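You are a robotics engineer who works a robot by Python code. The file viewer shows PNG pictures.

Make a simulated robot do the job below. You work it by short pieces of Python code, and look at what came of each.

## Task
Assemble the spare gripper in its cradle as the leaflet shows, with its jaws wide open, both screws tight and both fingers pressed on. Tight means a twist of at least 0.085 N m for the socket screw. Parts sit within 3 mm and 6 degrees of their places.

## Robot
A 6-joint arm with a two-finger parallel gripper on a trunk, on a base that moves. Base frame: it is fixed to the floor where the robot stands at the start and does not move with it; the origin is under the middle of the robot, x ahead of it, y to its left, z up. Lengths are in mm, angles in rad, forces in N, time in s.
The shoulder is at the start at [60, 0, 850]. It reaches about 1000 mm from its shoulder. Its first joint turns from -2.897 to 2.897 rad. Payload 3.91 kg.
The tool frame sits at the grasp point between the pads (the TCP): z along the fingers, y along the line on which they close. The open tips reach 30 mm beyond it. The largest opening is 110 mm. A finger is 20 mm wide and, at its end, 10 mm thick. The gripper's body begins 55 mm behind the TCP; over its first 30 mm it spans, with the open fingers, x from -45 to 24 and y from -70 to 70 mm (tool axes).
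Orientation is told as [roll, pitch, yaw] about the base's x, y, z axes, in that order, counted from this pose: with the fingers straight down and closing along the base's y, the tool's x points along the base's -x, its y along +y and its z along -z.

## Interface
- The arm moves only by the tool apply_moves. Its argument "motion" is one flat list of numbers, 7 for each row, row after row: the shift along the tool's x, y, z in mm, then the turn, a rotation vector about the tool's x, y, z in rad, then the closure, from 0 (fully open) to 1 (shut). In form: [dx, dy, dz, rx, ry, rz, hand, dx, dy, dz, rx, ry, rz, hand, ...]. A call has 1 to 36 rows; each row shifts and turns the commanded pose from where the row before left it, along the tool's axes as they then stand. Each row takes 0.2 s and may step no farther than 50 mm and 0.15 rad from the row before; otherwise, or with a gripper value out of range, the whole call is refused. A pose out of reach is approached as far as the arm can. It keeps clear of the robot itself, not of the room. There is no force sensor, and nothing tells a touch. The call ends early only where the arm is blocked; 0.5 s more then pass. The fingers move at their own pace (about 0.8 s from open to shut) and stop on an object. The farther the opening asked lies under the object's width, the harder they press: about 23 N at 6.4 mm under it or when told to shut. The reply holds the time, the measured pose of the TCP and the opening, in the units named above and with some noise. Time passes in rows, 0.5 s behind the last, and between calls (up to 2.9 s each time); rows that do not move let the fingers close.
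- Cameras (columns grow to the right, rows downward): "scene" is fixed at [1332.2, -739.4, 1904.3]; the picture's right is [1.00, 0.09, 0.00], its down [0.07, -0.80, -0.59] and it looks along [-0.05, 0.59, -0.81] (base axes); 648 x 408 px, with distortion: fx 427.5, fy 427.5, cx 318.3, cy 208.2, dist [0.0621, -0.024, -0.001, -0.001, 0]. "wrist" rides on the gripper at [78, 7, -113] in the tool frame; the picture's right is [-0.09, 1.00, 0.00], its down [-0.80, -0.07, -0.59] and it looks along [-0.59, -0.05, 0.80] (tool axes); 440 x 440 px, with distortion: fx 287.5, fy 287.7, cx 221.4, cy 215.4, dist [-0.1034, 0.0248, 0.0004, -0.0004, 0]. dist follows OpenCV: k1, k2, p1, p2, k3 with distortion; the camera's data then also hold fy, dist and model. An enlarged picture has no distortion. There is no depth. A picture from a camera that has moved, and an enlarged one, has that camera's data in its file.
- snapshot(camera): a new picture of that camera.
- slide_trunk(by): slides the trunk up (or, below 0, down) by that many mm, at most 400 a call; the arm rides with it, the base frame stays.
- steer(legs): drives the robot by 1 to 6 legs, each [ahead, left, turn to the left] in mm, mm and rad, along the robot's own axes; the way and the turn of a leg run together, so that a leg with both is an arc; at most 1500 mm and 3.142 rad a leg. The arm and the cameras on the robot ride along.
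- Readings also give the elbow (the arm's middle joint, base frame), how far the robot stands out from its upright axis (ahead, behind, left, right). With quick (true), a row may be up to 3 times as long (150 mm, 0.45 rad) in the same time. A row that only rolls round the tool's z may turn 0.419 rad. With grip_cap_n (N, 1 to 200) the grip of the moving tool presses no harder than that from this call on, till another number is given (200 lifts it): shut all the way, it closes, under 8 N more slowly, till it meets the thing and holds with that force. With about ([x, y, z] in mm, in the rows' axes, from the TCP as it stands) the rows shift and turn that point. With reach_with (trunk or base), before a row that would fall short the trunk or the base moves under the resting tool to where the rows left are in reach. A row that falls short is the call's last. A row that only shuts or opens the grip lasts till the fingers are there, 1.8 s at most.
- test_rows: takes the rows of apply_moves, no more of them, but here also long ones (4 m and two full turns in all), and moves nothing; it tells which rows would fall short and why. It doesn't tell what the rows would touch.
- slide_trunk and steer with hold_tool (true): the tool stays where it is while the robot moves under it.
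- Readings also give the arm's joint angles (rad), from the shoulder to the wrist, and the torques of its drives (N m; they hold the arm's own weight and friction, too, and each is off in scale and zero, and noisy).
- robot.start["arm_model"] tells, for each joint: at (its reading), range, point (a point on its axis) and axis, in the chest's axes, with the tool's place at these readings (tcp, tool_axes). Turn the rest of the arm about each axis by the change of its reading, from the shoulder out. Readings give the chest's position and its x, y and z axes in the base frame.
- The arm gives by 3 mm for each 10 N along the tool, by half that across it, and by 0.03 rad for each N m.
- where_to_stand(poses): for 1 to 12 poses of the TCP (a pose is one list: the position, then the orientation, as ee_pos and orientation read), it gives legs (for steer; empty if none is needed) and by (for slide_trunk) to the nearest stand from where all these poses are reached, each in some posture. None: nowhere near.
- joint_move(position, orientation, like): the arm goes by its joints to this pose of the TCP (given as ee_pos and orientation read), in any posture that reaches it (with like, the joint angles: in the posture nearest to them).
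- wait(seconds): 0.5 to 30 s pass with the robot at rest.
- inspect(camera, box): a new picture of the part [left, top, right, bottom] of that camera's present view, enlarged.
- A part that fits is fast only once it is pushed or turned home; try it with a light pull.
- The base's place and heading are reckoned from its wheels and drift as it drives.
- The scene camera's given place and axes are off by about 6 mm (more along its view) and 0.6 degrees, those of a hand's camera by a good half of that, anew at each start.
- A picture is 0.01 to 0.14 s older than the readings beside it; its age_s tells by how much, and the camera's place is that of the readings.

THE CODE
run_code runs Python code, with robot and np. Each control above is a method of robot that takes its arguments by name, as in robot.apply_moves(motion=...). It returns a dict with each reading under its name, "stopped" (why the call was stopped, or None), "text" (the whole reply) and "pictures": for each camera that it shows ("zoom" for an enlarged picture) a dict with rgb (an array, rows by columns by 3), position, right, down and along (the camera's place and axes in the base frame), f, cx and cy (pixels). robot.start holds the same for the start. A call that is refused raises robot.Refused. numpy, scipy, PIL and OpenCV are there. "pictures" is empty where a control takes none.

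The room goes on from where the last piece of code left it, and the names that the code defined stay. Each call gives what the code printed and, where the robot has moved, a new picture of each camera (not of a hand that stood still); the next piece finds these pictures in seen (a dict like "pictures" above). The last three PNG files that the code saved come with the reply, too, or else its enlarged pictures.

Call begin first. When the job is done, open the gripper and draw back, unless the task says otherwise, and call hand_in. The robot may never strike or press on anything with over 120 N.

Request:
begin()

```text
The code runs in /workdir/runs/start0.
clock: 0.0
ee_pos: [539.1, 282.3, 1135.7]
orientation: [0.0, -0.001, 0.06]
opening: 109.8
joint angles: [-0.651, 0.604, 0.0, 0.525, 0.0, 2.011, 0.59]
joint torques: [-0.54, -20.3, 0.32, -9.6, -0.78, 0.07, -0.16]
elbow: [220.7, 123.1, 1230.2]
trunk travel left (down, up): [-265.0, 275.0]
robot x, y, heading: [2.8, 1.3, 0.002]
stands out: [588.0, 280.0, 390.0, 280.0]
chest position: [0.8, 0.4, 849.4]
chest axes: [[1.0, 0.0, -0.001], [0.0, 1.0, -0.001], [0.001, 0.001, 1.0]]
at 0 s; pictures: scene, wrist
```

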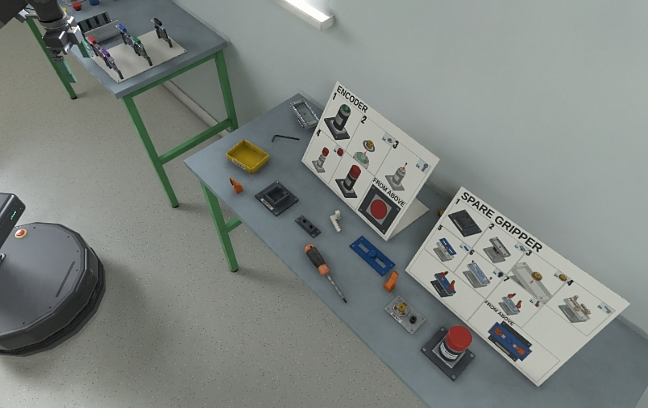

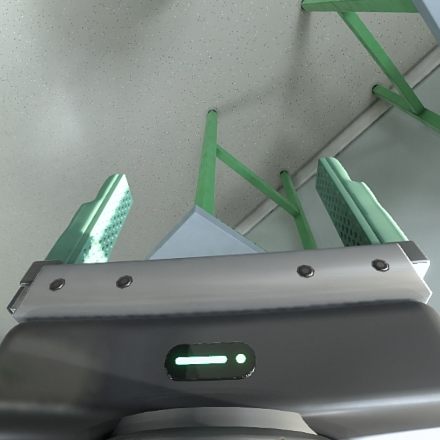

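```python
print(robot.start.keys()); print(robot.start['arm_model'])
from PIL import Image
def sv(a,n): Image.fromarray(np.asarray(a).astype(np.uint8)).save(n)
r=robot.inspect(camera='scene',box=[400,180,640,395]); sv(r['pictures']['zoom']['rgb'],'a.png')
print(r['pictures']['zoom']['rgb'].shape, r['text'])
r=robot.inspect(camera='scene',box=[210,90,370,250]); sv(r['pictures']['zoom']['rgb'],'b.png')
r=robot.inspect(camera='scene',box=[290,200,490,390]); sv(r['pictures']['zoom']['rgb'],'c.png')
print({k:v for k,v in r['pictures']['zoom'].items() if k!='rgb'})
```

```text
dict_keys(['stopped', 'text', 'clock', 'ee_pos', 'orientation', 'opening', 'joint angles', 'joint torques', 'elbow', 'trunk travel left (down, up)', 'robot x, y, heading', 'stands out', 'chest position', 'chest axes', 'pictures', 'arm_model'])
{'at': [-0.65101, 0.60336, 0.0, 0.52622, -0.00052, 2.00992, 0.5894], 'range': [[-2.86234, 2.86234], [-1.46608, 2.05949], [0.0, 0.0], [0.03491, 2.6529], [-2.86234, 2.86234], [-2.00713, 2.00713], [-3.00197, 3.00197]], 'point': [[59.3, -0.7, -179.8], [59.1, -0.9, 0.2], [117.3, 43.4, 106.5], [220.1, 121.6, 382.9], [319.9, 197.7, 387.1], [535.3, 279.9, 492.0], [535.5, 280.0, 422.0]], 'axis': [[0.001, 0.001, -1.0], [-0.606, 0.7955, 0.0002], [0.0, 0.0, 0.0], [-0.606, 0.7955, 0.0002], [0.7188, 0.5475, 0.4285], [-0.6058, 0.7956, -0.0002], [0.003, 0.0021, -1.0]], 'slides': [False, False, False, False, False, False, False], 'tcp': [535.9, 280.3, 287.0], 'tool_axes': [[-0.9981, -0.0613, -0.0031], [-0.0614, 0.9981, 0.0019], [0.003, 0.0021, -1.0]]}
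(411, 648, 3) 1.93 times; it has an f, cx and cy of its own
{'position': array([1332.2, -739.4, 1904.3]), 'right': array([0.9962, 0.0866, 0.    ]), 'down': array([ 0.07  , -0.8045, -0.5898]), 'along': array([-0.0511,  0.5875, -0.8076]), 'f': 932.2, 'cx': 169.0, 'cy': 17.8, 'age_s': 0.092}
at 0 s; pictures: a.png, b.png, c.png
```

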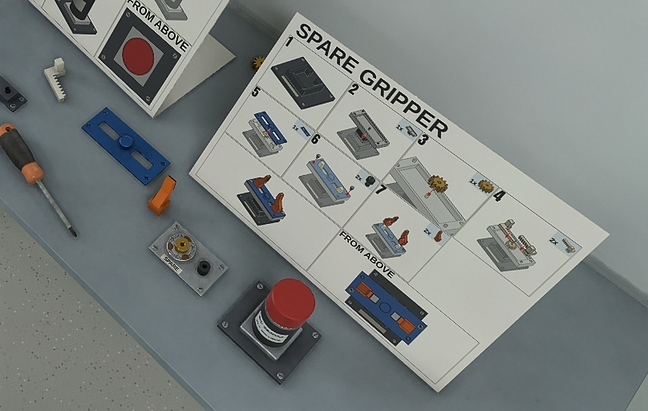

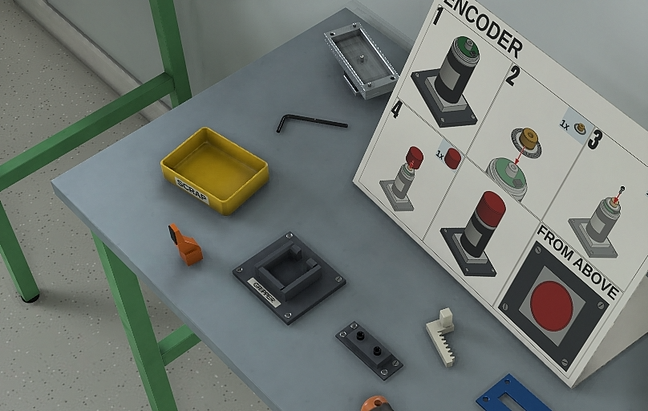

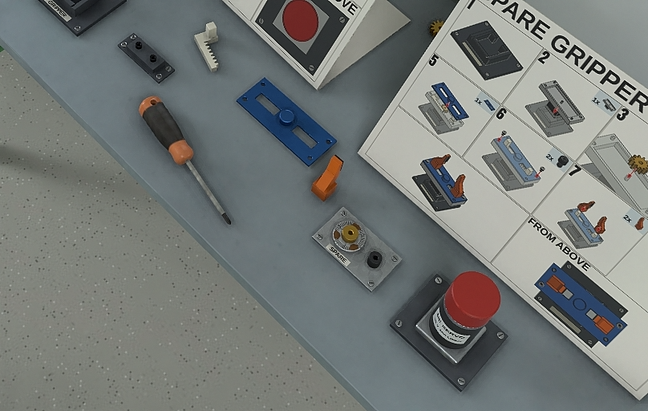

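```python
def zoom(cam,box,n=None):
    r=robot.inspect(camera=cam,box=[int(b) for b in box]); p=r['pictures']['zoom']
    if n: sv(p['rgb'],n)
    return p
zoom('scene',[425,195,533,265],'a.png');zoom('scene',[500,245,608,335],'b.png');zoom('scene',[415,250,523,320],'c.png')
```

```text
at 0 s; pictures: a.png, b.png, c.png
```

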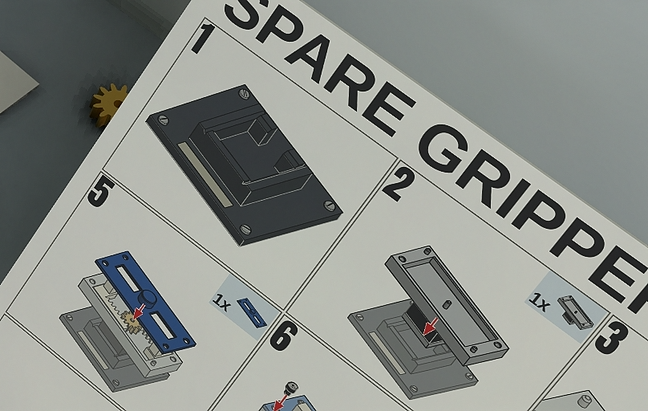

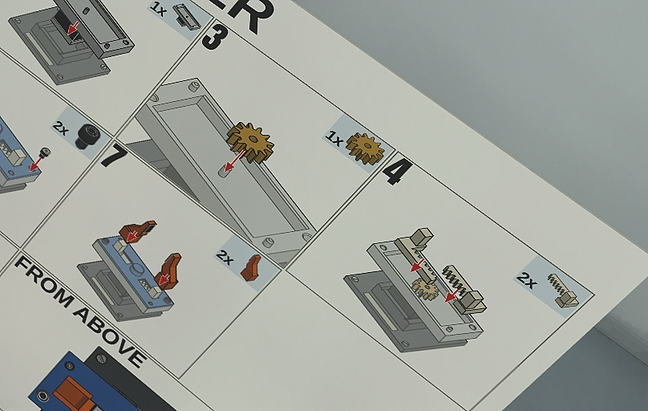

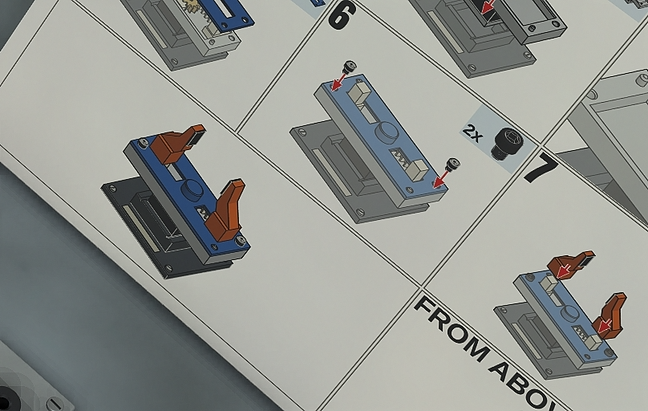

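```python
zoom('scene',[460,295,568,370],'a.png');zoom('scene',[245,170,353,240],'b.png');zoom('scene',[260,85,368,155],'c.png')
```

```text
at 0 s; pictures: a.png, b.png, c.png
```

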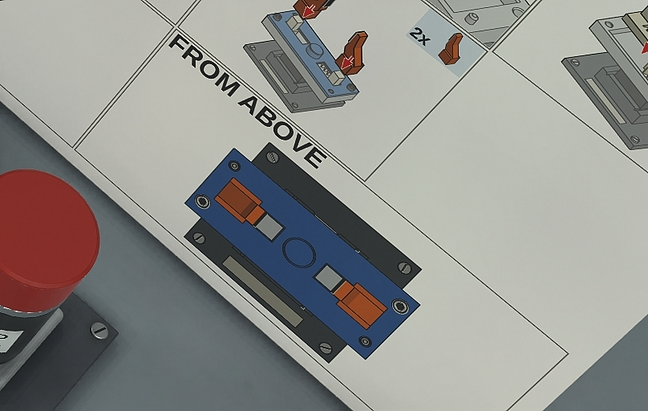

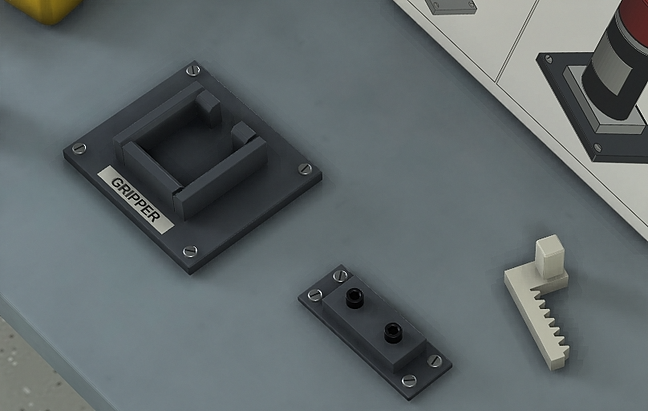

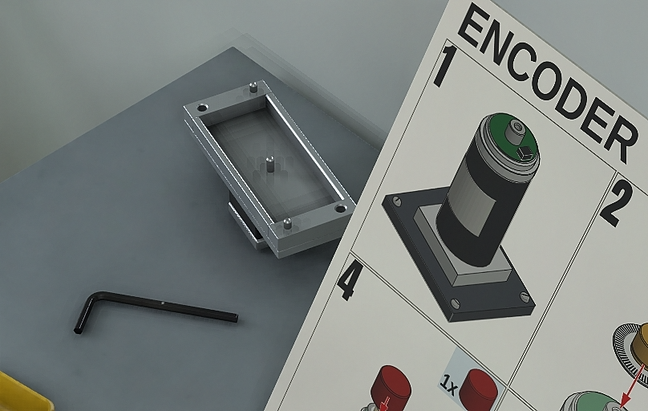

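```python
import cv2
from scipy.spatial.transform import Rotation as Rot
np.set_printoptions(precision=3,suppress=True,linewidth=160)
S=robot.start['pictures']
for k in S: print(k,{a:b for a,b in S[k].items() if a!='rgb'})
def ray(p,u,v):
    f=p['f'];fy=p.get('fy',f)
    if p.get('dist') is not None:
        K=np.array([[f,0,p['cx']],[0,fy,p['cy']],[0,0,1.]])
        x,y=cv2.undistortPointsIter(np.array([[[u,v]]],float),K,np.array(p['dist'],float),None,None,(3,50,1e-9))[0,0]
    else: x,y=(u-p['cx'])/f,(v-p['cy'])/fy
    d=np.array(p['right'])*x+np.array(p['down'])*y+np.array(p['along'])
    return np.array(p['position'],float),d/np.linalg.norm(d)
def onz(p,u,v,z):
    o,d=ray(p,u,v); return o+d*(z-o[2])/d[2]
def proj(p,X):
    X=np.atleast_2d(np.array(X,float))-np.array(p['position'])
    M=np.array([p['right'],p['down'],p['along']]).T
    c=np.linalg.solve(M,X.T).T
    f=p['f'];fy=p.get('fy',f)
    K=np.array([[f,0,p['cx']],[0,fy,p['cy']],[0,0,1.]])
    d=np.array(p['dist'],float) if p.get('dist') is not None else np.zeros(5)
    return cv2.projectPoints(c,np.zeros(3),np.zeros(3),K,d)[0][:,0]
def tri(obs):
    A=np.zeros((3,3));b=np.zeros(3);rs=[ray(*o) for o in obs]
    for o,d in rs:
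        M=np.eye(3)-np.outer(d,d);A+=M;b+=M@o
    X=np.linalg.solve(A,b)
    return X,[round(float(np.linalg.norm(np.cross(X-o,d))),2) for o,d in rs]
print(tri([(S['scene'],184,160),(S['wrist'],197,206)]))
print(tri([(S['scene'],235,271),(S['wrist'],213,110)]))
```

```text
scene {'position': array([1332.2, -739.4, 1904.3]), 'right': array([0.996, 0.087, 0.   ]), 'down': array([ 0.07 , -0.804, -0.59 ]), 'along': array([-0.051,  0.588, -0.808]), 'f': 427.5, 'cx': 318.3, 'cy': 208.2, 'fy': 427.5, 'dist': array([ 0.062, -0.024, -0.001, -0.001,  0.   ]), 'model': 'radial', 'age_s': 0.092}
wrist {'position': array([ 457.9,  284.5, 1247. ]), 'right': array([0.026, 1.   , 0.   ]), 'down': array([ 0.804, -0.021,  0.594]), 'along': array([ 0.594, -0.015, -0.804]), 'f': 287.5, 'cx': 221.4, 'cy': 215.4, 'fy': 287.7, 'dist': array([-0.103,  0.025,  0.   , -0.   ,  0.   ]), 'model': 'radial', 'age_s': 0.024}
(array([775.253, 232.552, 790.601]), [4.75, 4.75])
(array([825.166, 239.154, -28.747]), [0.97, 0.97])
at 0 s; pictures: none, as the robot has not moved
```

```python
sc=S['scene']
for n,(u,v,z) in dict(c0=(184,160,800),c1=(435,408,800),c2=(303,92,800),c3=(647,338,800),cradle=(276,198,810),screws=(307,226,810),rack=(336,220,805),cover=(372,255,805),f1=(236,185,810),f2=(391,281,810),key=(285,138,800),housing=(304,112,830),gear=(441,213,805),scrap=(248,155,810),drv=(322,268,810),spare=(405,314,805),enc=(449,355,805),L1a=(302,161,800),L1b=(387,240,800),L1c=(430,207,800),L2a=(406,268,800),L2b=(539,387,800)).items():
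    print(n,onz(sc,u,v,z))
zoom('scene',[0,0,324,204],'a.png');zoom('scene',[390,180,498,250],'b.png');zoom('scene',[324,100,648,408],'c.png')
```

```text
c0 [782.043 229.115 800.   ]
c1 [1587.492 -493.989  800.   ]
c2 [1152.579  626.921  800.   ]
c3 [2136.451 -273.671  800.   ]
cradle [1123.637   85.393  810.   ]
screws [1234.215  -13.884  810.   ]
rack [1321.633   19.651  805.   ]
cover [1435.015  -96.057  805.   ]
f1 [985.067 127.313 810.   ]
f2 [1488.649 -178.225  810.   ]
key [1114.858  367.256  800.   ]
housing [1173.227  477.368  830.   ]
gear [1648.748   74.969  805.   ]
scrap [999.879 263.441 810.   ]
drv [1292.018 -154.404  810.   ]
spare [1525.142 -270.067  805.   ]
enc [1631.297 -368.46   805.   ]
L1a [1188.324  261.325  800.   ]
L1b [1480.048  -36.923  800.   ]
L1c [1617.376   99.451  800.   ]
L2a [1533.824 -127.651  800.   ]
L2b [1839.453 -422.501  800.   ]
at 0 s; pictures: a.png, b.png, c.png
```

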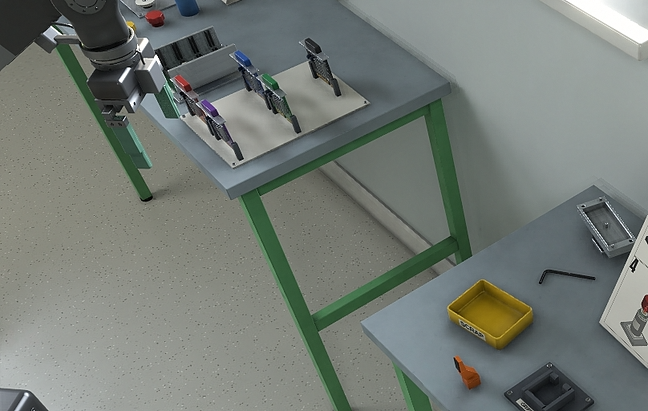

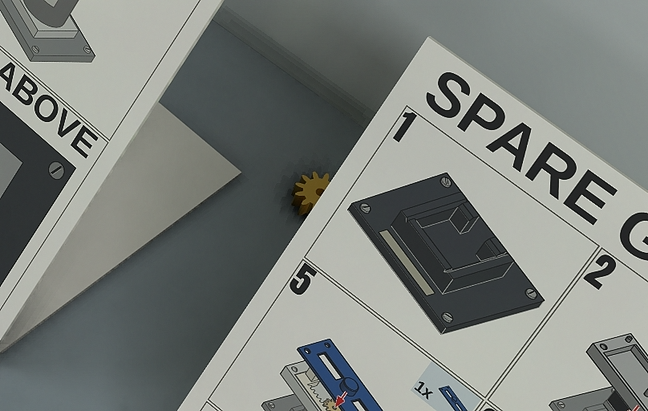

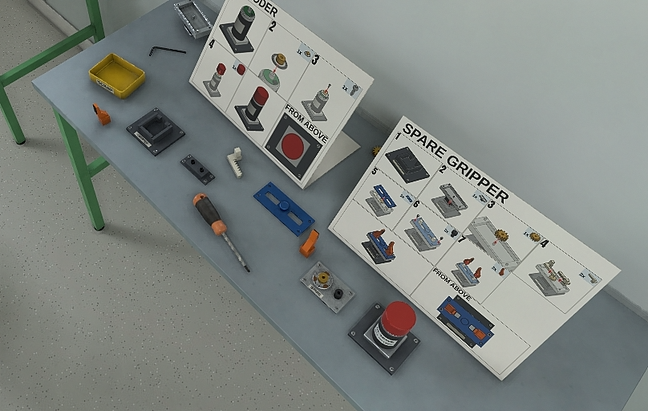

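```python
R0=np.diag([-1.,1,-1])
def Rof(o): return Rot.from_euler('xyz',o).as_matrix()@R0
def oof(R): return Rot.from_matrix(R@R0.T).as_euler('xyz')
last=robot.start
def show(r):
    print('t',r['clock'],'pos',r['ee_pos'],'ori',r['orientation'],'open',r['opening'],'stop',r['stopped'],'\n  q',r['joint angles'],'base',r['robot x, y, heading'],'chest',r['chest position'])
U=np.array([0.668,0.744,0]);U/=np.linalg.norm(U);V=np.array([-U[1],U[0],0]);C0=np.array([782,229,0.]);H=np.arctan2(U[1],U[0])
def B(u,v,z): return C0+u*U+v*V+np.array([0,0,z])
def uv(X): X=np.array(X)-C0; return np.array([X@U,X@V,X[2]])
t=B(-400,-400,0);print(t,H)
r=robot.steer(legs=[[t[0],t[1],0],[0,0,float(H)]]);show(r);print(r['text']);last=r
```

```text
[ 812.404 -335.868    0.   ] 0.8391706386609997
t 6.8 pos [978.2, 263.6, 1135.7] ori [-0.002, -0.002, 0.892] open 109.8 stop None 
  q [-0.651, 0.606, 0.0, 0.524, -0.002, 2.012, 0.59] base [823.9, -327.8, 0.829] chest [823.8, -324.2, 850.0]
clock: 6.8
ee_pos: [978.2, 263.6, 1135.7]
orientation: [-0.002, -0.002, 0.892]
opening: 109.8
joint angles: [-0.651, 0.606, 0.0, 0.524, -0.002, 2.012, 0.59]
joint torques: [0.16, -21.16, 0.26, -9.25, -0.71, -0.05, -0.21]
elbow: [882.0, -78.7, 1231.0]
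trunk travel left (down, up): [-265.0, 275.0]
robot x, y, heading: [823.9, -327.8, 0.829]
stands out: [588.0, 280.0, 390.0, 280.0]
chest position: [823.8, -324.2, 850.0]
chest axes: [[0.6738, 0.7389, -0.0009], [-0.7389, 0.6738, -0.0011], [-0.0002, 0.0015, 1.0]]
at 7 s; pictures: scene, wrist
```

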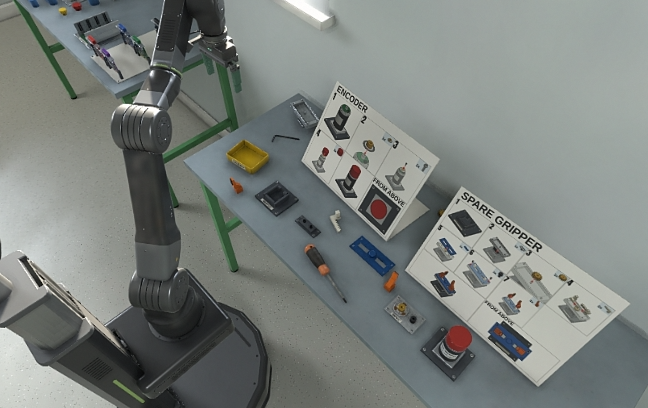

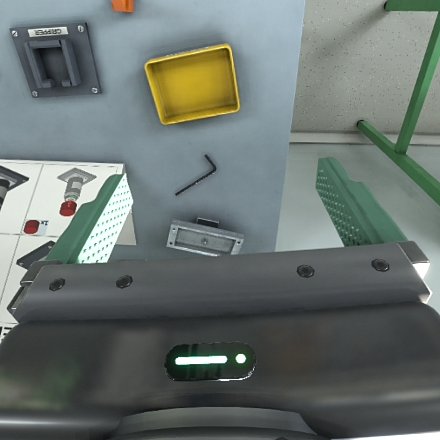

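```python
w=seen['wrist'];print({a:b for a,b in w.items() if a!='rgb'})
print('key tip',tri([(sc,298,139),(w,176,194)]))
print('L1 bottom-left',tri([(sc,302,161),(w,125,163)]))
print('cradle corner',tri([(sc,255,196.5),(w,86,23)]))
P=[]
for i in range(6):
    r=robot.wait(seconds=0.5);P.append(list(r['ee_pos'])+list(r['orientation'])+[r['opening']]+list(r['joint angles']))
print(np.array(P)); print(r['ee_pos'],type(r['ee_pos']))
r=robot.snapshot(camera='wrist');print(r.keys(),r['text'])
zoom('wrist',[150,190,260,300],'a.png');zoom('wrist',[0,0,110,110],'b.png');zoom('wrist',[150,125,240,215],'c.png')
```

```text
{'position': array([ 923.2,  204.6, 1248.4]), 'right': array([-0.721,  0.693, -0.003]), 'down': array([0.557, 0.581, 0.594]), 'along': array([ 0.413,  0.427, -0.805]), 'f': 287.5, 'cx': 221.4, 'cy': 215.4, 'fy': 287.7, 'dist': array([-0.103,  0.025,  0.   , -0.   ,  0.   ]), 'model': 'radial', 'age_s': 0.02}
key tip (array([1165.948,  341.447,  824.56 ]), [0.32, 0.32])
L1 bottom-left (array([1188.87 ,  245.624,  814.767]), [2.3, 2.3])
cradle corner (array([1056.558,   84.267,  812.25 ]), [0.76, 0.76])
[[ 979.4    262.    1134.5     -0.001    0.       0.892  109.8     -0.651    0.606    0.       0.524    0.       2.012    0.59 ]
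 [ 979.5    262.    1134.5     -0.001    0.       0.892  109.8     -0.651    0.606    0.       0.524    0.       2.012    0.59 ]
 [ 979.5    262.    1134.5     -0.001    0.       0.892  109.8     -0.651    0.606    0.       0.524    0.       2.012    0.59 ]
 [ 979.4    262.    1134.5     -0.001    0.       0.892  109.8     -0.651    0.606    0.       0.524    0.       2.012    0.59 ]
 [ 979.4    262.    1134.5     -0.001    0.       0.892  109.8     -0.651    0.606    0.       0.524    0.       2.012    0.59 ]
 [ 979.5    262.    1134.5     -0.001    0.       0.892  109.8     -0.651    0.606    0.       0.524    0.       2.012    0.59 ]]
[979.5, 262.0, 1134.5] <class 'list'>
dict_keys(['stopped', 'text', 'taken', 'pictures']) taken
at 10 s; pictures: scene, wrist, a.png, b.png, c.png
```

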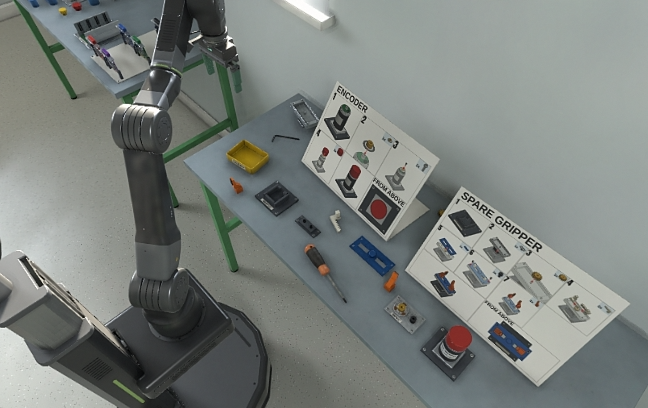

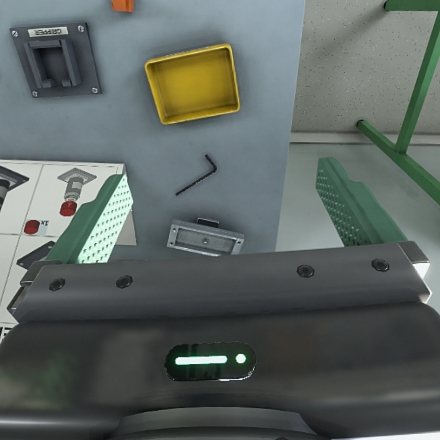

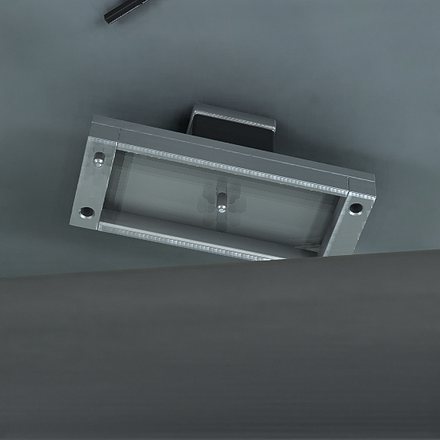

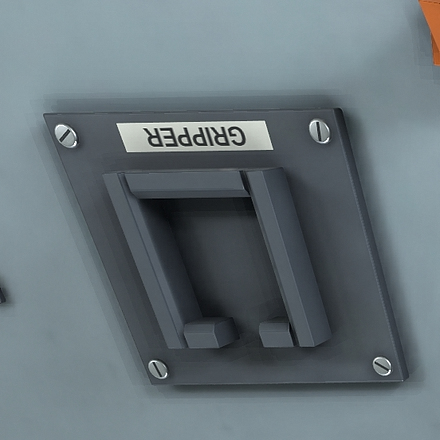

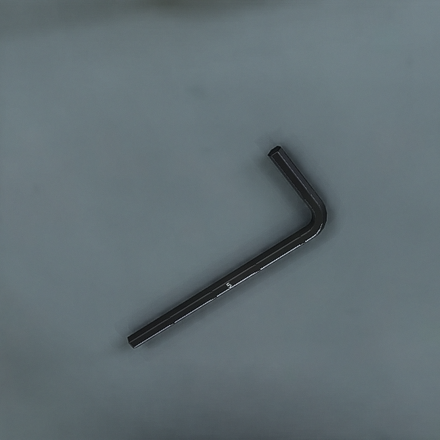

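```python
def onplane(p,u,v,n,X0):
    o,d=ray(p,u,v); return o+d*((np.array(X0)-o)@n)/(d@n)
ZT=815
for nm,bl,tl,br,tr in [('L1',(302,161),(336,82),(387,240),(439,159)),('L2',(406,268),(461,186),(539,387),(631,304))]:
    a=onz(sc,*bl,ZT);b=onz(sc,*br,ZT);n=(b-a)/np.linalg.norm(b-a)
    print(nm,uv(a),uv(b),uv(onplane(sc,*tl,n,a)),uv(onplane(sc,*tr,n,b)))
print('L1 foot',uv(onz(sc,430,207,ZT)))
for n,(u,v,z) in dict(c0=(184,160,0),c1=(435,408,0),c2=(303,92,0),c3=(647,338,0),cradle=(276,198,10),screws=(307,226,10),rack=(336,220,5),cover=(372,255,5),f1=(236,185,10),f2=(391,281,10),key=(285,138,0),housing=(304,112,30),gear=(441,213,5),scrap=(248,155,10),drv=(322,268,10),spare=(405,314,5),enc=(449,355,5)).items():
    print(n,uv(onz(sc,u,v,z+ZT)))
RB=Rot.from_euler('z',H).as_matrix()
def Rb(yaw=0,pitch=0,roll=0):
    # tool orientation in bench axes
    return RB@Rot.from_euler('xyz',[roll,pitch,yaw]).as_matrix()@R0
ST={'hand':0.0}
def upd(r):
    global last
    last=r; return r
def cur(): return np.array(last['ee_pos'],float),Rof(last['orientation'])
def rows_to(p0,Ra,p1,Rc,hand,step=40,astep=0.13):
    rv=Rot.from_matrix(Ra.T@Rc).as_rotvec()
    n=int(max(1,np.ceil(np.linalg.norm(p1-p0)/step),np.ceil(np.linalg.norm(rv)/astep)))
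    rows=[];R=Ra.copy();dR=Rot.from_rotvec(rv/n).as_matrix()
    for i in range(n):
        rows.append(list(R.T@(p1-p0)/n)+list(rv/n)+[hand]);R=R@dR
    return rows
def flat(rows): return [float(x) for r in rows for x in r]
def st(r=None):
    r=r or last
    R=Rof(r['orientation']);e=Rot.from_matrix(RB.T@R@R0.T).as_euler('xyz')
    print('t',r['clock'],'uvz',uv(r['ee_pos']),'rpy',e,'open',r['opening'],'stop',r['stopped'],'q',r['joint angles'])
last=robot.wait(seconds=0.5);st()
p0,Ra=cur()
rows=rows_to(p0,Ra,B(150,-450,1135),Rb(0),0)
print(robot.test_rows(motion=flat(rows))['text'])
```

```text
L1 [ 286.701 -291.282  815.   ] [ 260.039 -701.948  815.   ] [ 428.793 -300.507 1070.633] [ 404.086 -711.3   1069.539]
L2 [ 228.886 -801.209  815.   ] [  213.882 -1219.843   815.   ] [ 367.115 -806.163 1073.527] [  375.802 -1225.646  1054.323]
L1 foot [ 450.636 -712.873  815.   ]
c0 [ -4.682 -14.305 815.   ]
c1 [   -4.633 -1082.02    815.   ]
c2 [531.485 -24.115 815.   ]
c3 [  518.845 -1339.755   815.   ]
cradle [ 114.882 -359.83   825.   ]
screws [ 114.886 -506.398  825.   ]
rack [ 197.133 -548.424  820.   ]
cover [ 186.926 -707.886  820.   ]
f1 [  54.34  -230.513  825.   ]
f2 [ 161.93  -801.412  825.   ]
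key [ 316.038 -167.55   815.   ]
housing [ 435.021 -138.18   845.   ]
gear [ 453.29  -752.053  820.   ]
scrap [ 164.003 -151.685  825.   ]
drv [  49.847 -641.41   825.   ]
spare [ 118.604 -888.7    820.   ]
enc [  116.342 -1031.448   820.   ]
t 10.3 uvz [ 156.434 -124.837 1134.5  ] rpy [-0.001  0.     0.053] open 109.8 stop None q [-0.651, 0.606, 0.0, 0.524, 0.0, 2.012, 0.59]
every row is in reach
at 10 s; pictures: scene, wrist
```

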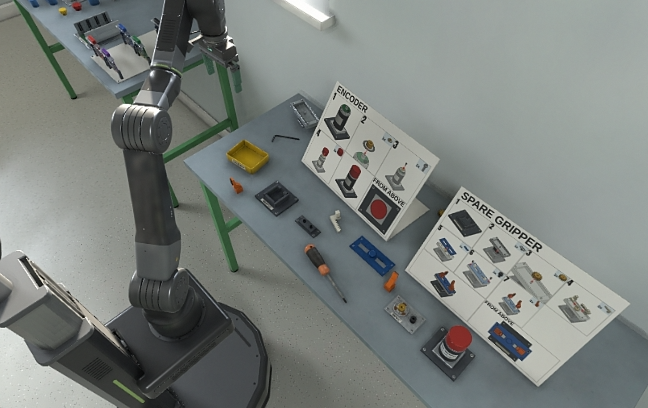

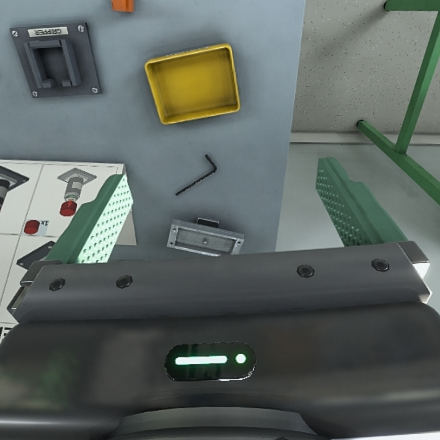

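```python
def run_rows(rows,**kw):
    r=None
    for i in range(0,len(rows),36):
        r=upd(robot.apply_moves(motion=flat(rows[i:i+36]),**kw))
        if r['stopped']: print('STOPPED',r['stopped']);break
    return r
def goto(p,R=None,hand=None,step=40,astep=0.13,quiet=False,**kw):
    p0,Ra=cur()
    if R is None: R=Ra
    if hand is not None: ST['hand']=hand
    r=run_rows(rows_to(p0,Ra,np.array(p,float),R,ST['hand'],step,astep),**kw)
    p1,R1=cur()
    if not quiet: st(); print('   err',RB.T@(p1-p),Rot.from_matrix(R1@R.T).as_rotvec())
    return r
r=goto(B(150,-450,1135),Rb(0));print(r['text'])
for i in range(3):
    r=upd(robot.apply_moves(motion=[0]*7));st()
```

```text
t 13.2 uvz [ 149.32  -450.406 1135.4  ] rpy [ 0.001 -0.005 -0.   ] open 109.8 stop None q [-0.047, 0.379, 0.0, 0.853, 0.0, 1.904, 0.04]
   err [-0.68  -0.406  0.4  ] [ 0.004 -0.003 -0.   ]
clock: 13.2
ee_pos: [1216.9, 39.2, 1135.4]
orientation: [0.001, -0.005, 0.839]
opening: 109.8
joint angles: [-0.047, 0.379, 0.0, 0.853, 0.0, 1.904, 0.04]
joint torques: [-0.26, -15.69, 0.11, -9.56, -0.83, -0.09, -0.2]
elbow: [936.0, -193.3, 1269.4]
joints allow a turn about the tool's z of: [2.967, -2.967]
trunk travel left (down, up): [-265.0, 275.0]
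robot x, y, heading: [823.9, -327.8, 0.829]
stands out: [578.0, 280.0, 280.0, 280.0]
chest position: [825.7, -326.0, 849.9]
chest axes: [[0.6746, 0.7382, -0.0009], [-0.7382, 0.6746, 0.0], [0.0006, 0.0006, 1.0]]
t 13.5 uvz [ 149.32  -450.406 1135.4  ] rpy [ 0.001 -0.005 -0.   ] open 109.8 stop None q [-0.047, 0.379, 0.0, 0.853, 0.0, 1.904, 0.04]
t 13.8 uvz [ 149.387 -450.48  1135.4  ] rpy [ 0.001 -0.005 -0.   ] open 109.8 stop None q [-0.047, 0.379, 0.0, 0.853, 0.002, 1.904, 0.04]
t 14.1 uvz [ 149.387 -450.48  1135.4  ] rpy [ 0.001 -0.005 -0.   ] open 109.8 stop None q [-0.047, 0.379, 0.0, 0.853, 0.002, 1.904, 0.04]
at 14 s; pictures: scene, wrist
```

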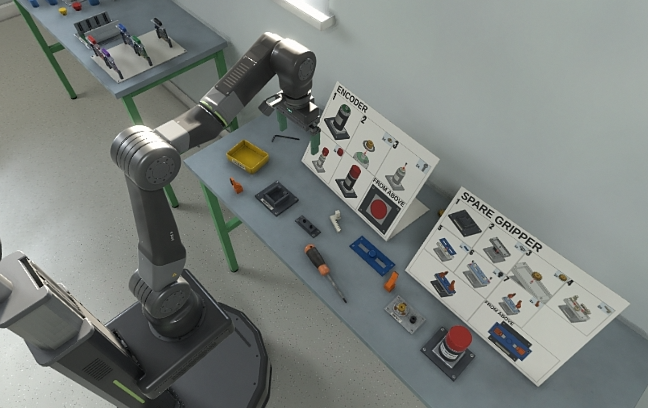

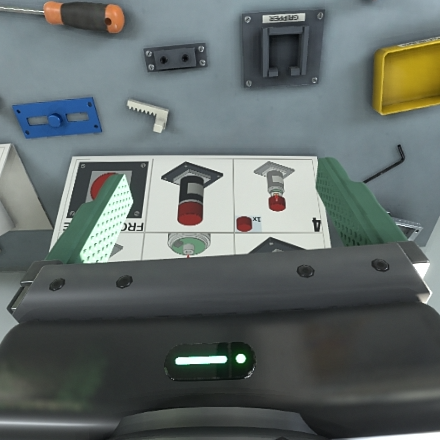

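```python
upd(robot.slide_trunk(by=200));st()
upd(robot.steer(legs=[[90,0,0]]));st();print(uv(last['chest position']),last['stands out'])
def test(p,R):
    p0,Ra=cur();print(robot.test_rows(motion=flat(rows_to(p0,Ra,np.array(p),R,ST['hand'],150,0.4)))['text'])
test(B(420,-330,1220),Rb(-np.pi/2))
test(B(420,-600,1220),Rb(-np.pi/2))
```

```text
t 17.1 uvz [ 149.173 -449.194 1334.6  ] rpy [ 0.001 -0.003 -0.002] open 109.8 stop None q [-0.047, 0.379, 0.0, 0.85, 0.002, 1.908, 0.04]
t 18.6 uvz [ 240.247 -450.343 1334.3  ] rpy [ 0.001 -0.003 -0.002] open 109.8 stop None q [-0.045, 0.382, 0.0, 0.846, 0.002, 1.909, 0.04]
[-292.439 -403.544 1049.   ] [580.0, 280.0, 280.0, 280.0]
every row is in reach
every row is in reach
at 19 s; pictures: scene, wrist
```

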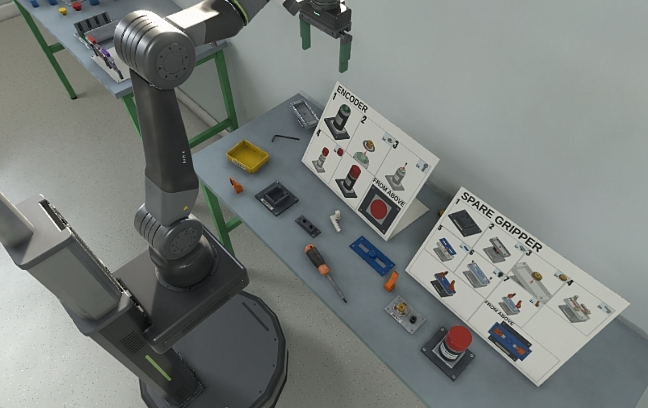

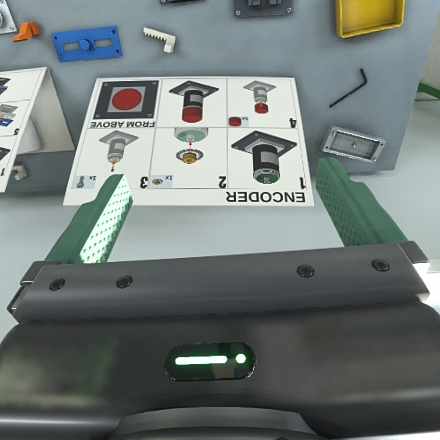

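```python
w1=seen['wrist']
print('lamp',uv(onplane(sc,330,18,U,B(520,0,0))))
goto(B(330,-750,1280),Rb(0))
w2=robot.snapshot(camera='wrist')['pictures']['wrist']
zoom('wrist',[110,0,330,220],'a.png')
```

```text
lamp [ 520.    -176.048 1184.813]
t 20.4 uvz [ 315.718 -703.242 1288.2  ] rpy [ 0.003 -0.003 -0.002] open 109.8 stop None q [0.387, 0.803, 0.0, 0.318, 0.003, 2.018, -0.394]
   err [-14.282  46.758   8.2  ] [ 0.004  0.    -0.002]
at 20 s; pictures: scene, wrist, a.png
```

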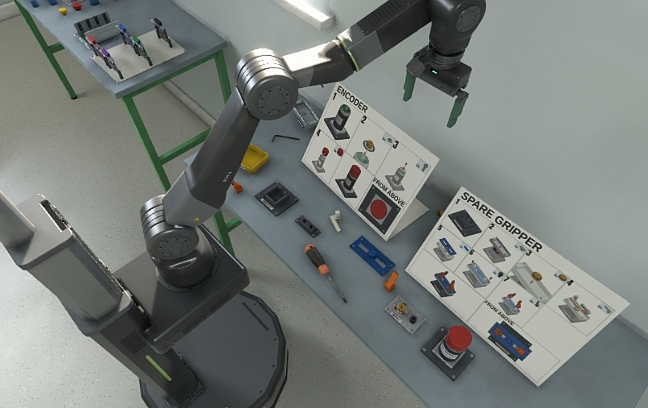

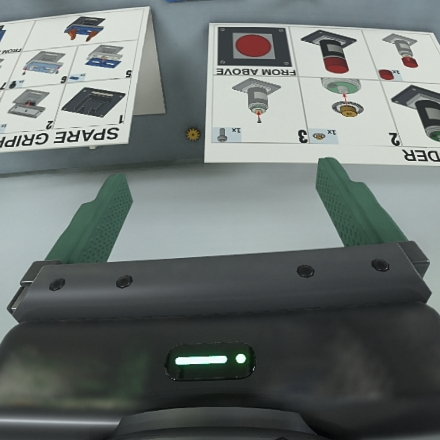

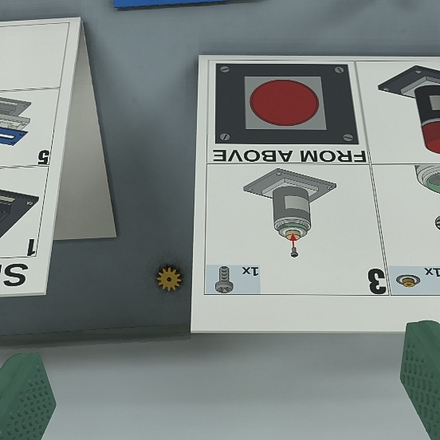

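```python
print(last['text'])
goto(B(250,-450,1280),Rb(0))
upd(robot.steer(legs=[[0,-420,0]]));st();print(uv(last['chest position']))
test(B(400,-870,1200),Rb(0));test(B(430,-800,1180),Rb(-np.pi/2))
```

```text
clock: 20.4
ee_pos: [1516.2, -5.9, 1288.2]
orientation: [0.003, -0.003, 0.837]
opening: 109.8
joint angles: [0.387, 0.803, 0.0, 0.318, 0.003, 2.018, -0.394]
joint torques: [-0.65, -23.39, 0.18, -9.1, -0.87, 0.03, -0.24]
elbow: [1173.2, -96.5, 1383.0]
out of reach, approached as far as the arm can: row 7 (row 7: joint 5 at its end (1 is at the shoulder); short by 11.0 mm and 0.0 rad)
joints allow a turn about the tool's z of: [3.316, -2.618]
trunk travel left (down, up): [-464.0, 76.0]
robot x, y, heading: [885.8, -256.6, 0.83]
stands out: [689.0, 280.0, 280.0, 366.0]
chest position: [887.6, -257.9, 1048.8]
chest axes: [[0.6739, 0.7388, -0.0014], [-0.7388, 0.6739, 0.0007], [0.0015, 0.0005, 1.0]]
t 22.2 uvz [ 245.279 -450.26  1276.3  ] rpy [-0.006 -0.004  0.002] open 109.8 stop None q [-0.049, 0.382, 0.0, 1.009, -0.007, 1.747, 0.037]
   err [-4.721 -0.26  -3.7  ] [-0.001 -0.007  0.002]
t 24.8 uvz [ 243.824 -868.049 1276.8  ] rpy [-0.005 -0.004  0.003] open 109.8 stop None q [-0.047, 0.382, 0.0, 1.011, -0.005, 1.747, 0.035]
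[-295.721 -819.748 1049.   ]
every row is in reach
every row is in reach
at 25 s; pictures: scene, wrist
```

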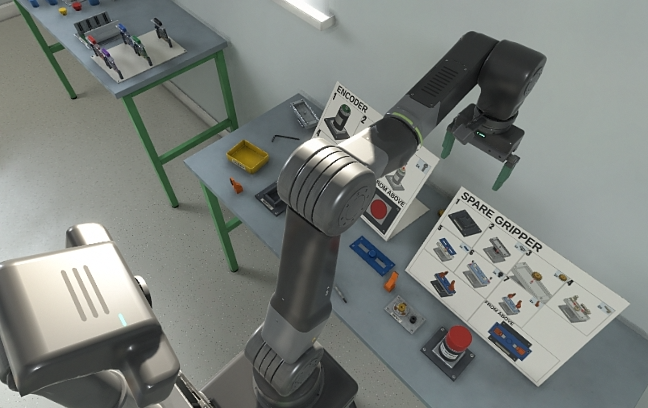

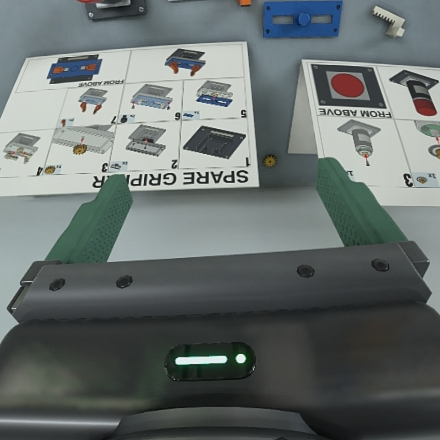

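```python
def wz(cx,cy,s=74):
    l=int(round(min(max(cx-s/2,0),440-s)));t=int(round(min(max(cy-s/2,0),440-s)))
    return robot.inspect(camera='wrist',box=[l,t,l+int(s),t+int(s)])['pictures']['zoom']
def mont(ims,n,cols=None,rot=False,scale=1):
    ims=[(i['rgb'] if isinstance(i,dict) else i) for i in ims]
    if rot: ims=[i[::-1,::-1] for i in ims]
    if scale!=1: ims=[cv2.resize(np.ascontiguousarray(i),None,fx=scale,fy=scale,interpolation=cv2.INTER_CUBIC) for i in ims]
    cols=cols or len(ims);h=max(i.shape[0] for i in ims);w=max(i.shape[1] for i in ims);rows=-(-len(ims)//cols)
    M=np.zeros((rows*h,cols*w,3),np.uint8)
    for k,i in enumerate(ims): M[k//cols*h:k//cols*h+i.shape[0],k%cols*w:k%cols*w+i.shape[1]]=i
    sv(M,n)
goto(B(130,-1000,1130),Rb(0,-0.05))
w=robot.snapshot(camera='wrist')['pictures']['wrist']
```

```text
t 26.5 uvz [  126.188 -1001.219  1130.3  ] rpy [ 0.004 -0.046  0.005] open 109.8 stop None q [0.298, 0.248, 0.0, 1.585, 0.019, 1.264, -0.318]
   err [-3.812 -1.219  0.3  ] [-0.     0.006  0.005]
at 26 s; pictures: scene, wrist
```

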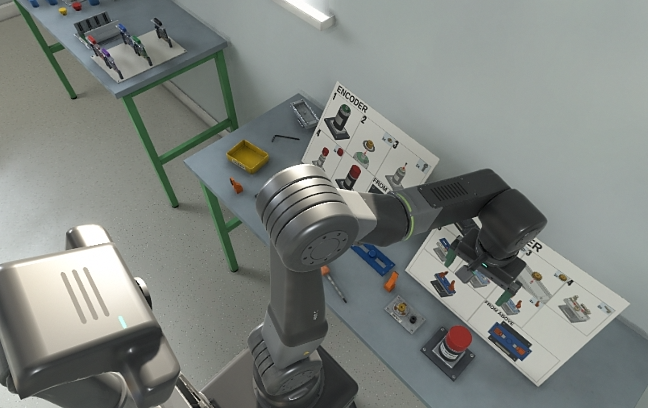

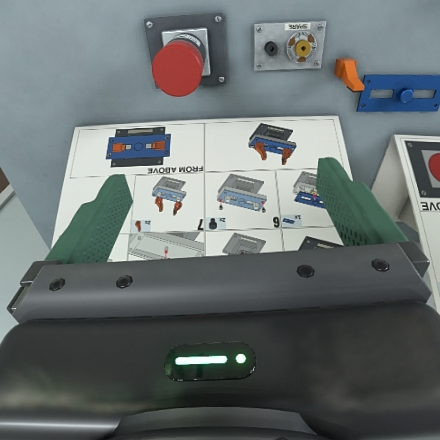

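```python
upd(robot.wait(seconds=0.5));st()
mont([wz(139,146),wz(272,143),wz(243,194),wz(168,195)],'a.png',2,True)
goto(B(130,-1000,1130),Rb(0,-0.40))
upd(robot.wait(seconds=0.5));st()
```

```text
t 27.0 uvz [  126.485 -1000.952  1130.8  ] rpy [ 0.002 -0.046  0.003] open 109.8 stop None q [0.297, 0.248, 0.0, 1.585, 0.016, 1.265, -0.314]
t 28.0 uvz [  131.548 -1000.304  1131.   ] rpy [-0.006 -0.401 -0.002] open 109.8 stop None q [0.353, 0.129, 0.0, 1.737, 0.169, 0.902, -0.44]
   err [ 1.548 -0.304  1.   ] [-0.003 -0.005 -0.005]
t 28.5 uvz [  131.414 -1000.155  1131.1  ] rpy [-0.004 -0.4   -0.001] open 109.8 stop None q [0.351, 0.129, 0.0, 1.737, 0.169, 0.904, -0.438]
at 29 s; pictures: scene, wrist, a.png
```

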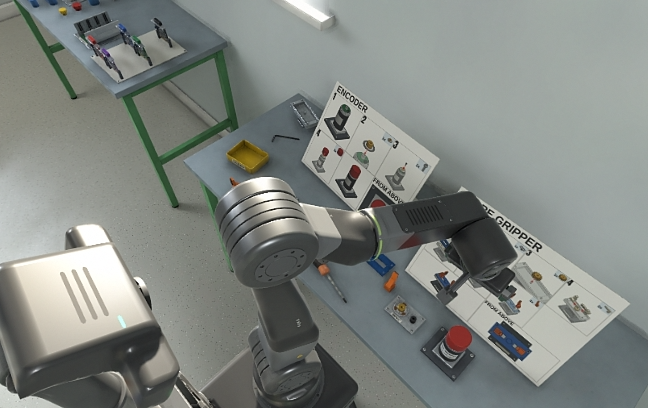

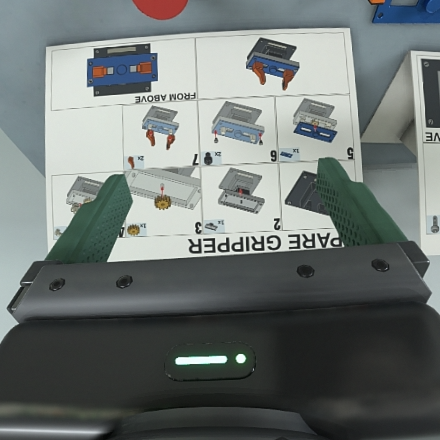

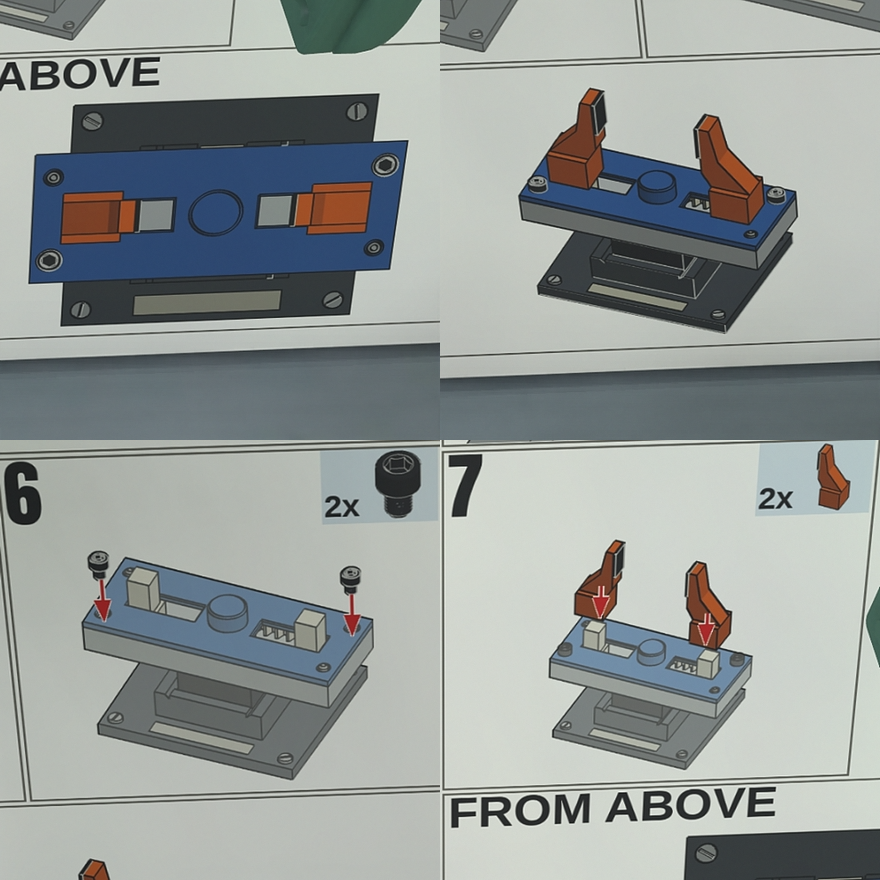

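```python
a=[wz(240,188),wz(164,190),wz(315,120)]
goto(B(130,-1120,1130),Rb(0,-0.45))
w=robot.snapshot(camera='wrist')['pictures']['wrist']
mont(a,'a.png',2,True)
```

```text
t 29.7 uvz [  129.175 -1120.7    1127.6  ] rpy [ 0.007 -0.449 -0.004] open 109.8 stop None q [0.665, 0.288, 0.0, 1.546, 0.339, 0.976, -0.817]
   err [-0.825 -0.7   -2.4  ] [ 0.003  0.005 -0.001]
at 30 s; pictures: scene, wrist, a.png
```

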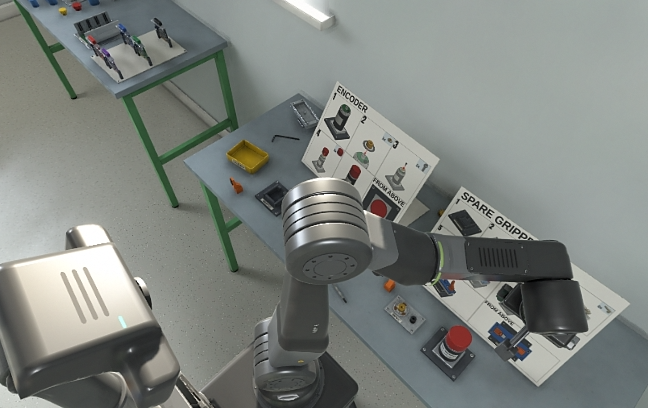

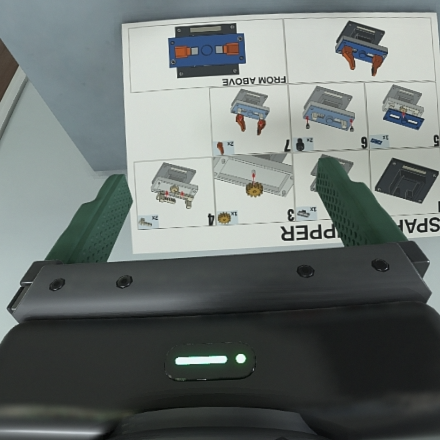

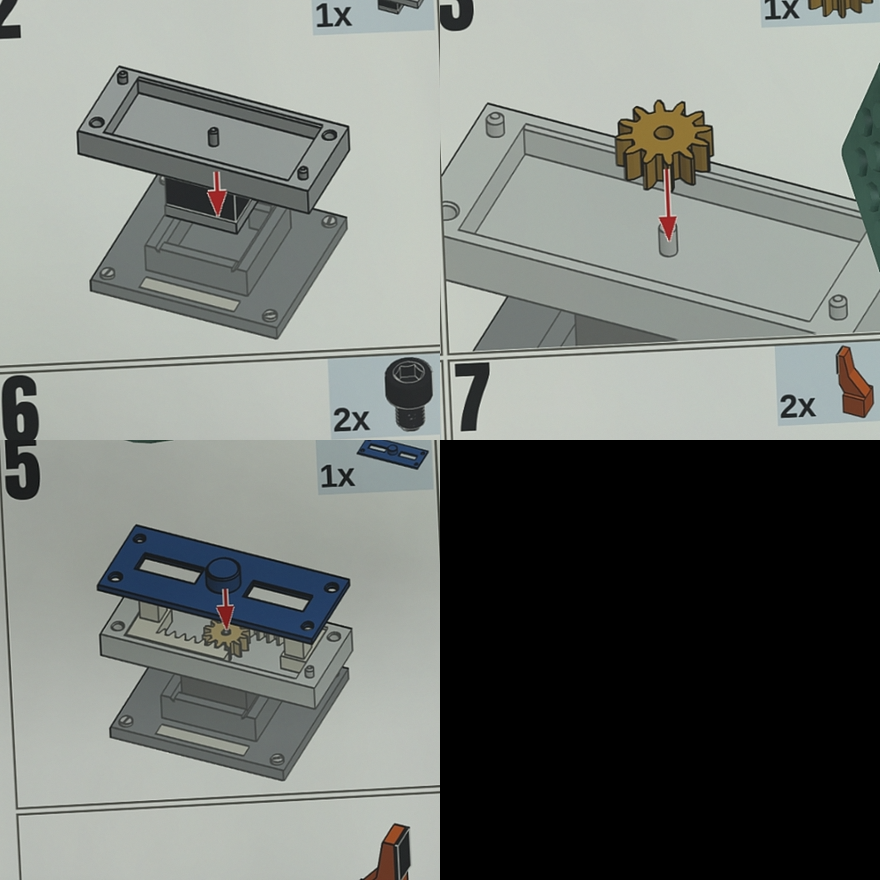

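```python
mont([wz(174,185,60),wz(206,50,90)],'a.png',2,True,1.5)
goto(B(200,-900,1200),Rb(0))
goto(B(420,-800,1200),Rb(-np.pi/2))
w=robot.snapshot(camera='wrist')['pictures']['wrist']
```

```text
t 32.2 uvz [ 200.889 -901.357 1198.2  ] rpy [-0.007  0.001  0.001] open 109.8 stop None q [0.019, 0.307, 0.0, 1.321, -0.005, 1.511, -0.03]
   err [ 0.889 -1.357 -1.8  ] [-0.005 -0.005  0.001]
t 35.4 uvz [ 422.623 -799.708 1202.5  ] rpy [ 0.004  0.006 -1.575] open 109.8 stop None q [-0.141, 0.857, 0.0, 0.464, 0.007, 1.813, 1.709]
   err [2.623 0.292 2.5  ] [ 0.007  0.002 -0.004]
at 35 s; pictures: scene, wrist, a.png
```

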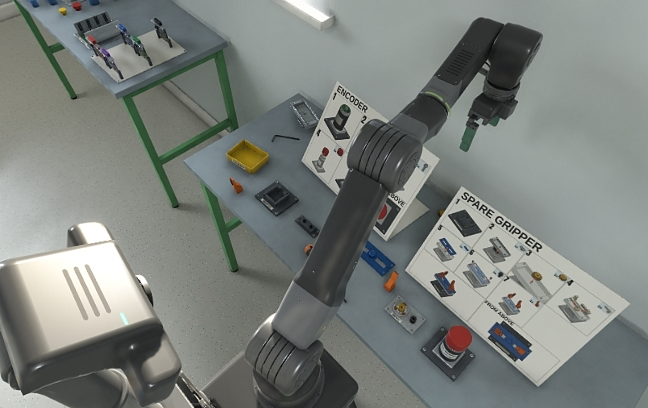

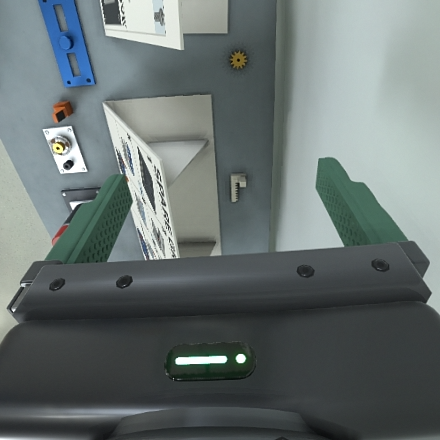

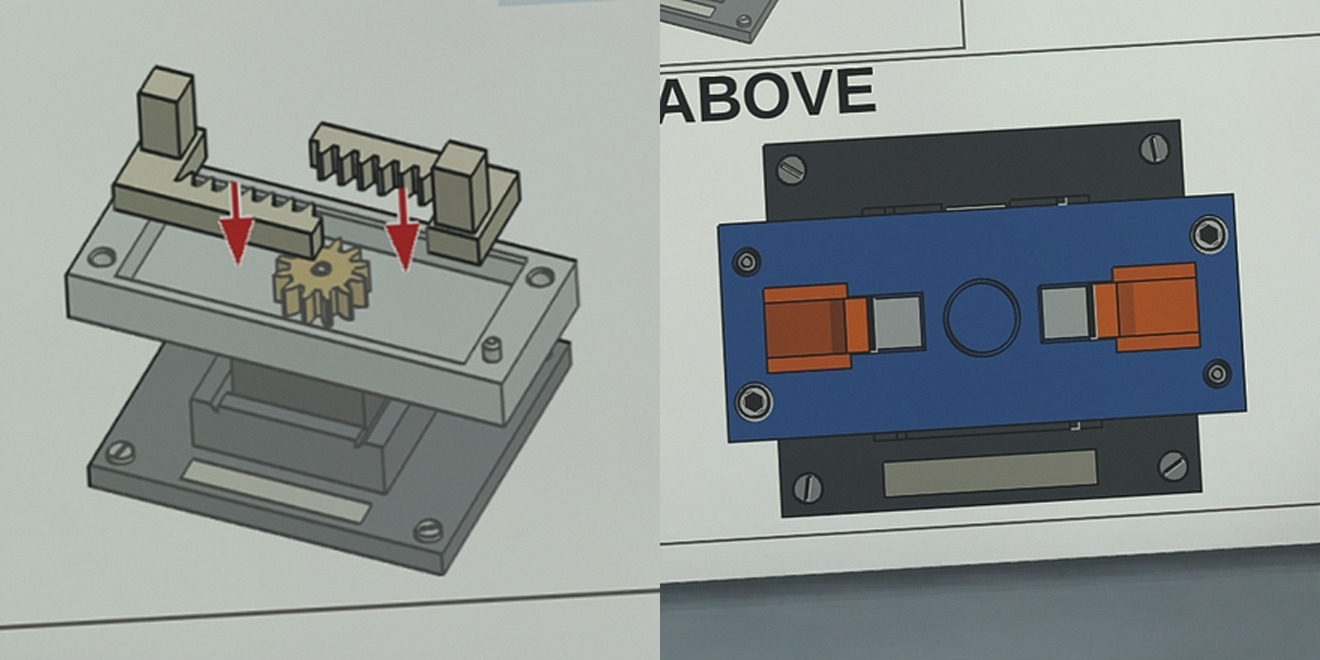

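```python
upd(robot.wait(seconds=0.5));st()
w3=robot.snapshot(camera='wrist')['pictures']['wrist']
mont([wz(238,60),wz(238,187),wz(200,60,150),wz(220,150,200)],'a.png',2)
X,e=tri([(w3,238,59.5),(w2,193,134.5)]);print('gear',uv(X),e)
X,e=tri([(w3,183,49),(w2,204,163)]);print('L1 top right',uv(X),e)
X,e=tri([(w3,163,160),(w2,127,143)]);print('L2 top left',uv(X),e)
for n,(a,b) in dict(rack=(238,187),wall1=(276,20),wall2=(273,150),wall3=(270,245),foot=(213,95),foot2=(221,250),foot1=(228,34)).items(): print(n,uv(onz(w3,a,b,815)))
```

```text
t 35.9 uvz [ 422.831 -799.79  1202.2  ] rpy [ 0.005  0.009 -1.573] open 109.8 stop None q [-0.14, 0.857, 0.0, 0.464, 0.007, 1.813, 1.707]
gear [ 451.819 -779.766  812.933] [3.63, 3.63]
L1 top right [ 398.417 -737.152 1064.649] [3.42, 3.42]
L2 top left [ 363.326 -830.237 1062.336] [3.23, 3.23]
rack [  437.327 -1016.47    815.   ]
wall1 [ 511.802 -732.568  815.   ]
wall2 [ 507.116 -942.783  815.   ]
wall3 [  502.952 -1179.435   815.   ]
foot [ 406.452 -834.352  815.   ]
foot2 [  387.441 -1184.015   815.   ]
foot1 [ 438.83  -745.669  815.   ]
at 36 s; pictures: scene, wrist, a.png
```

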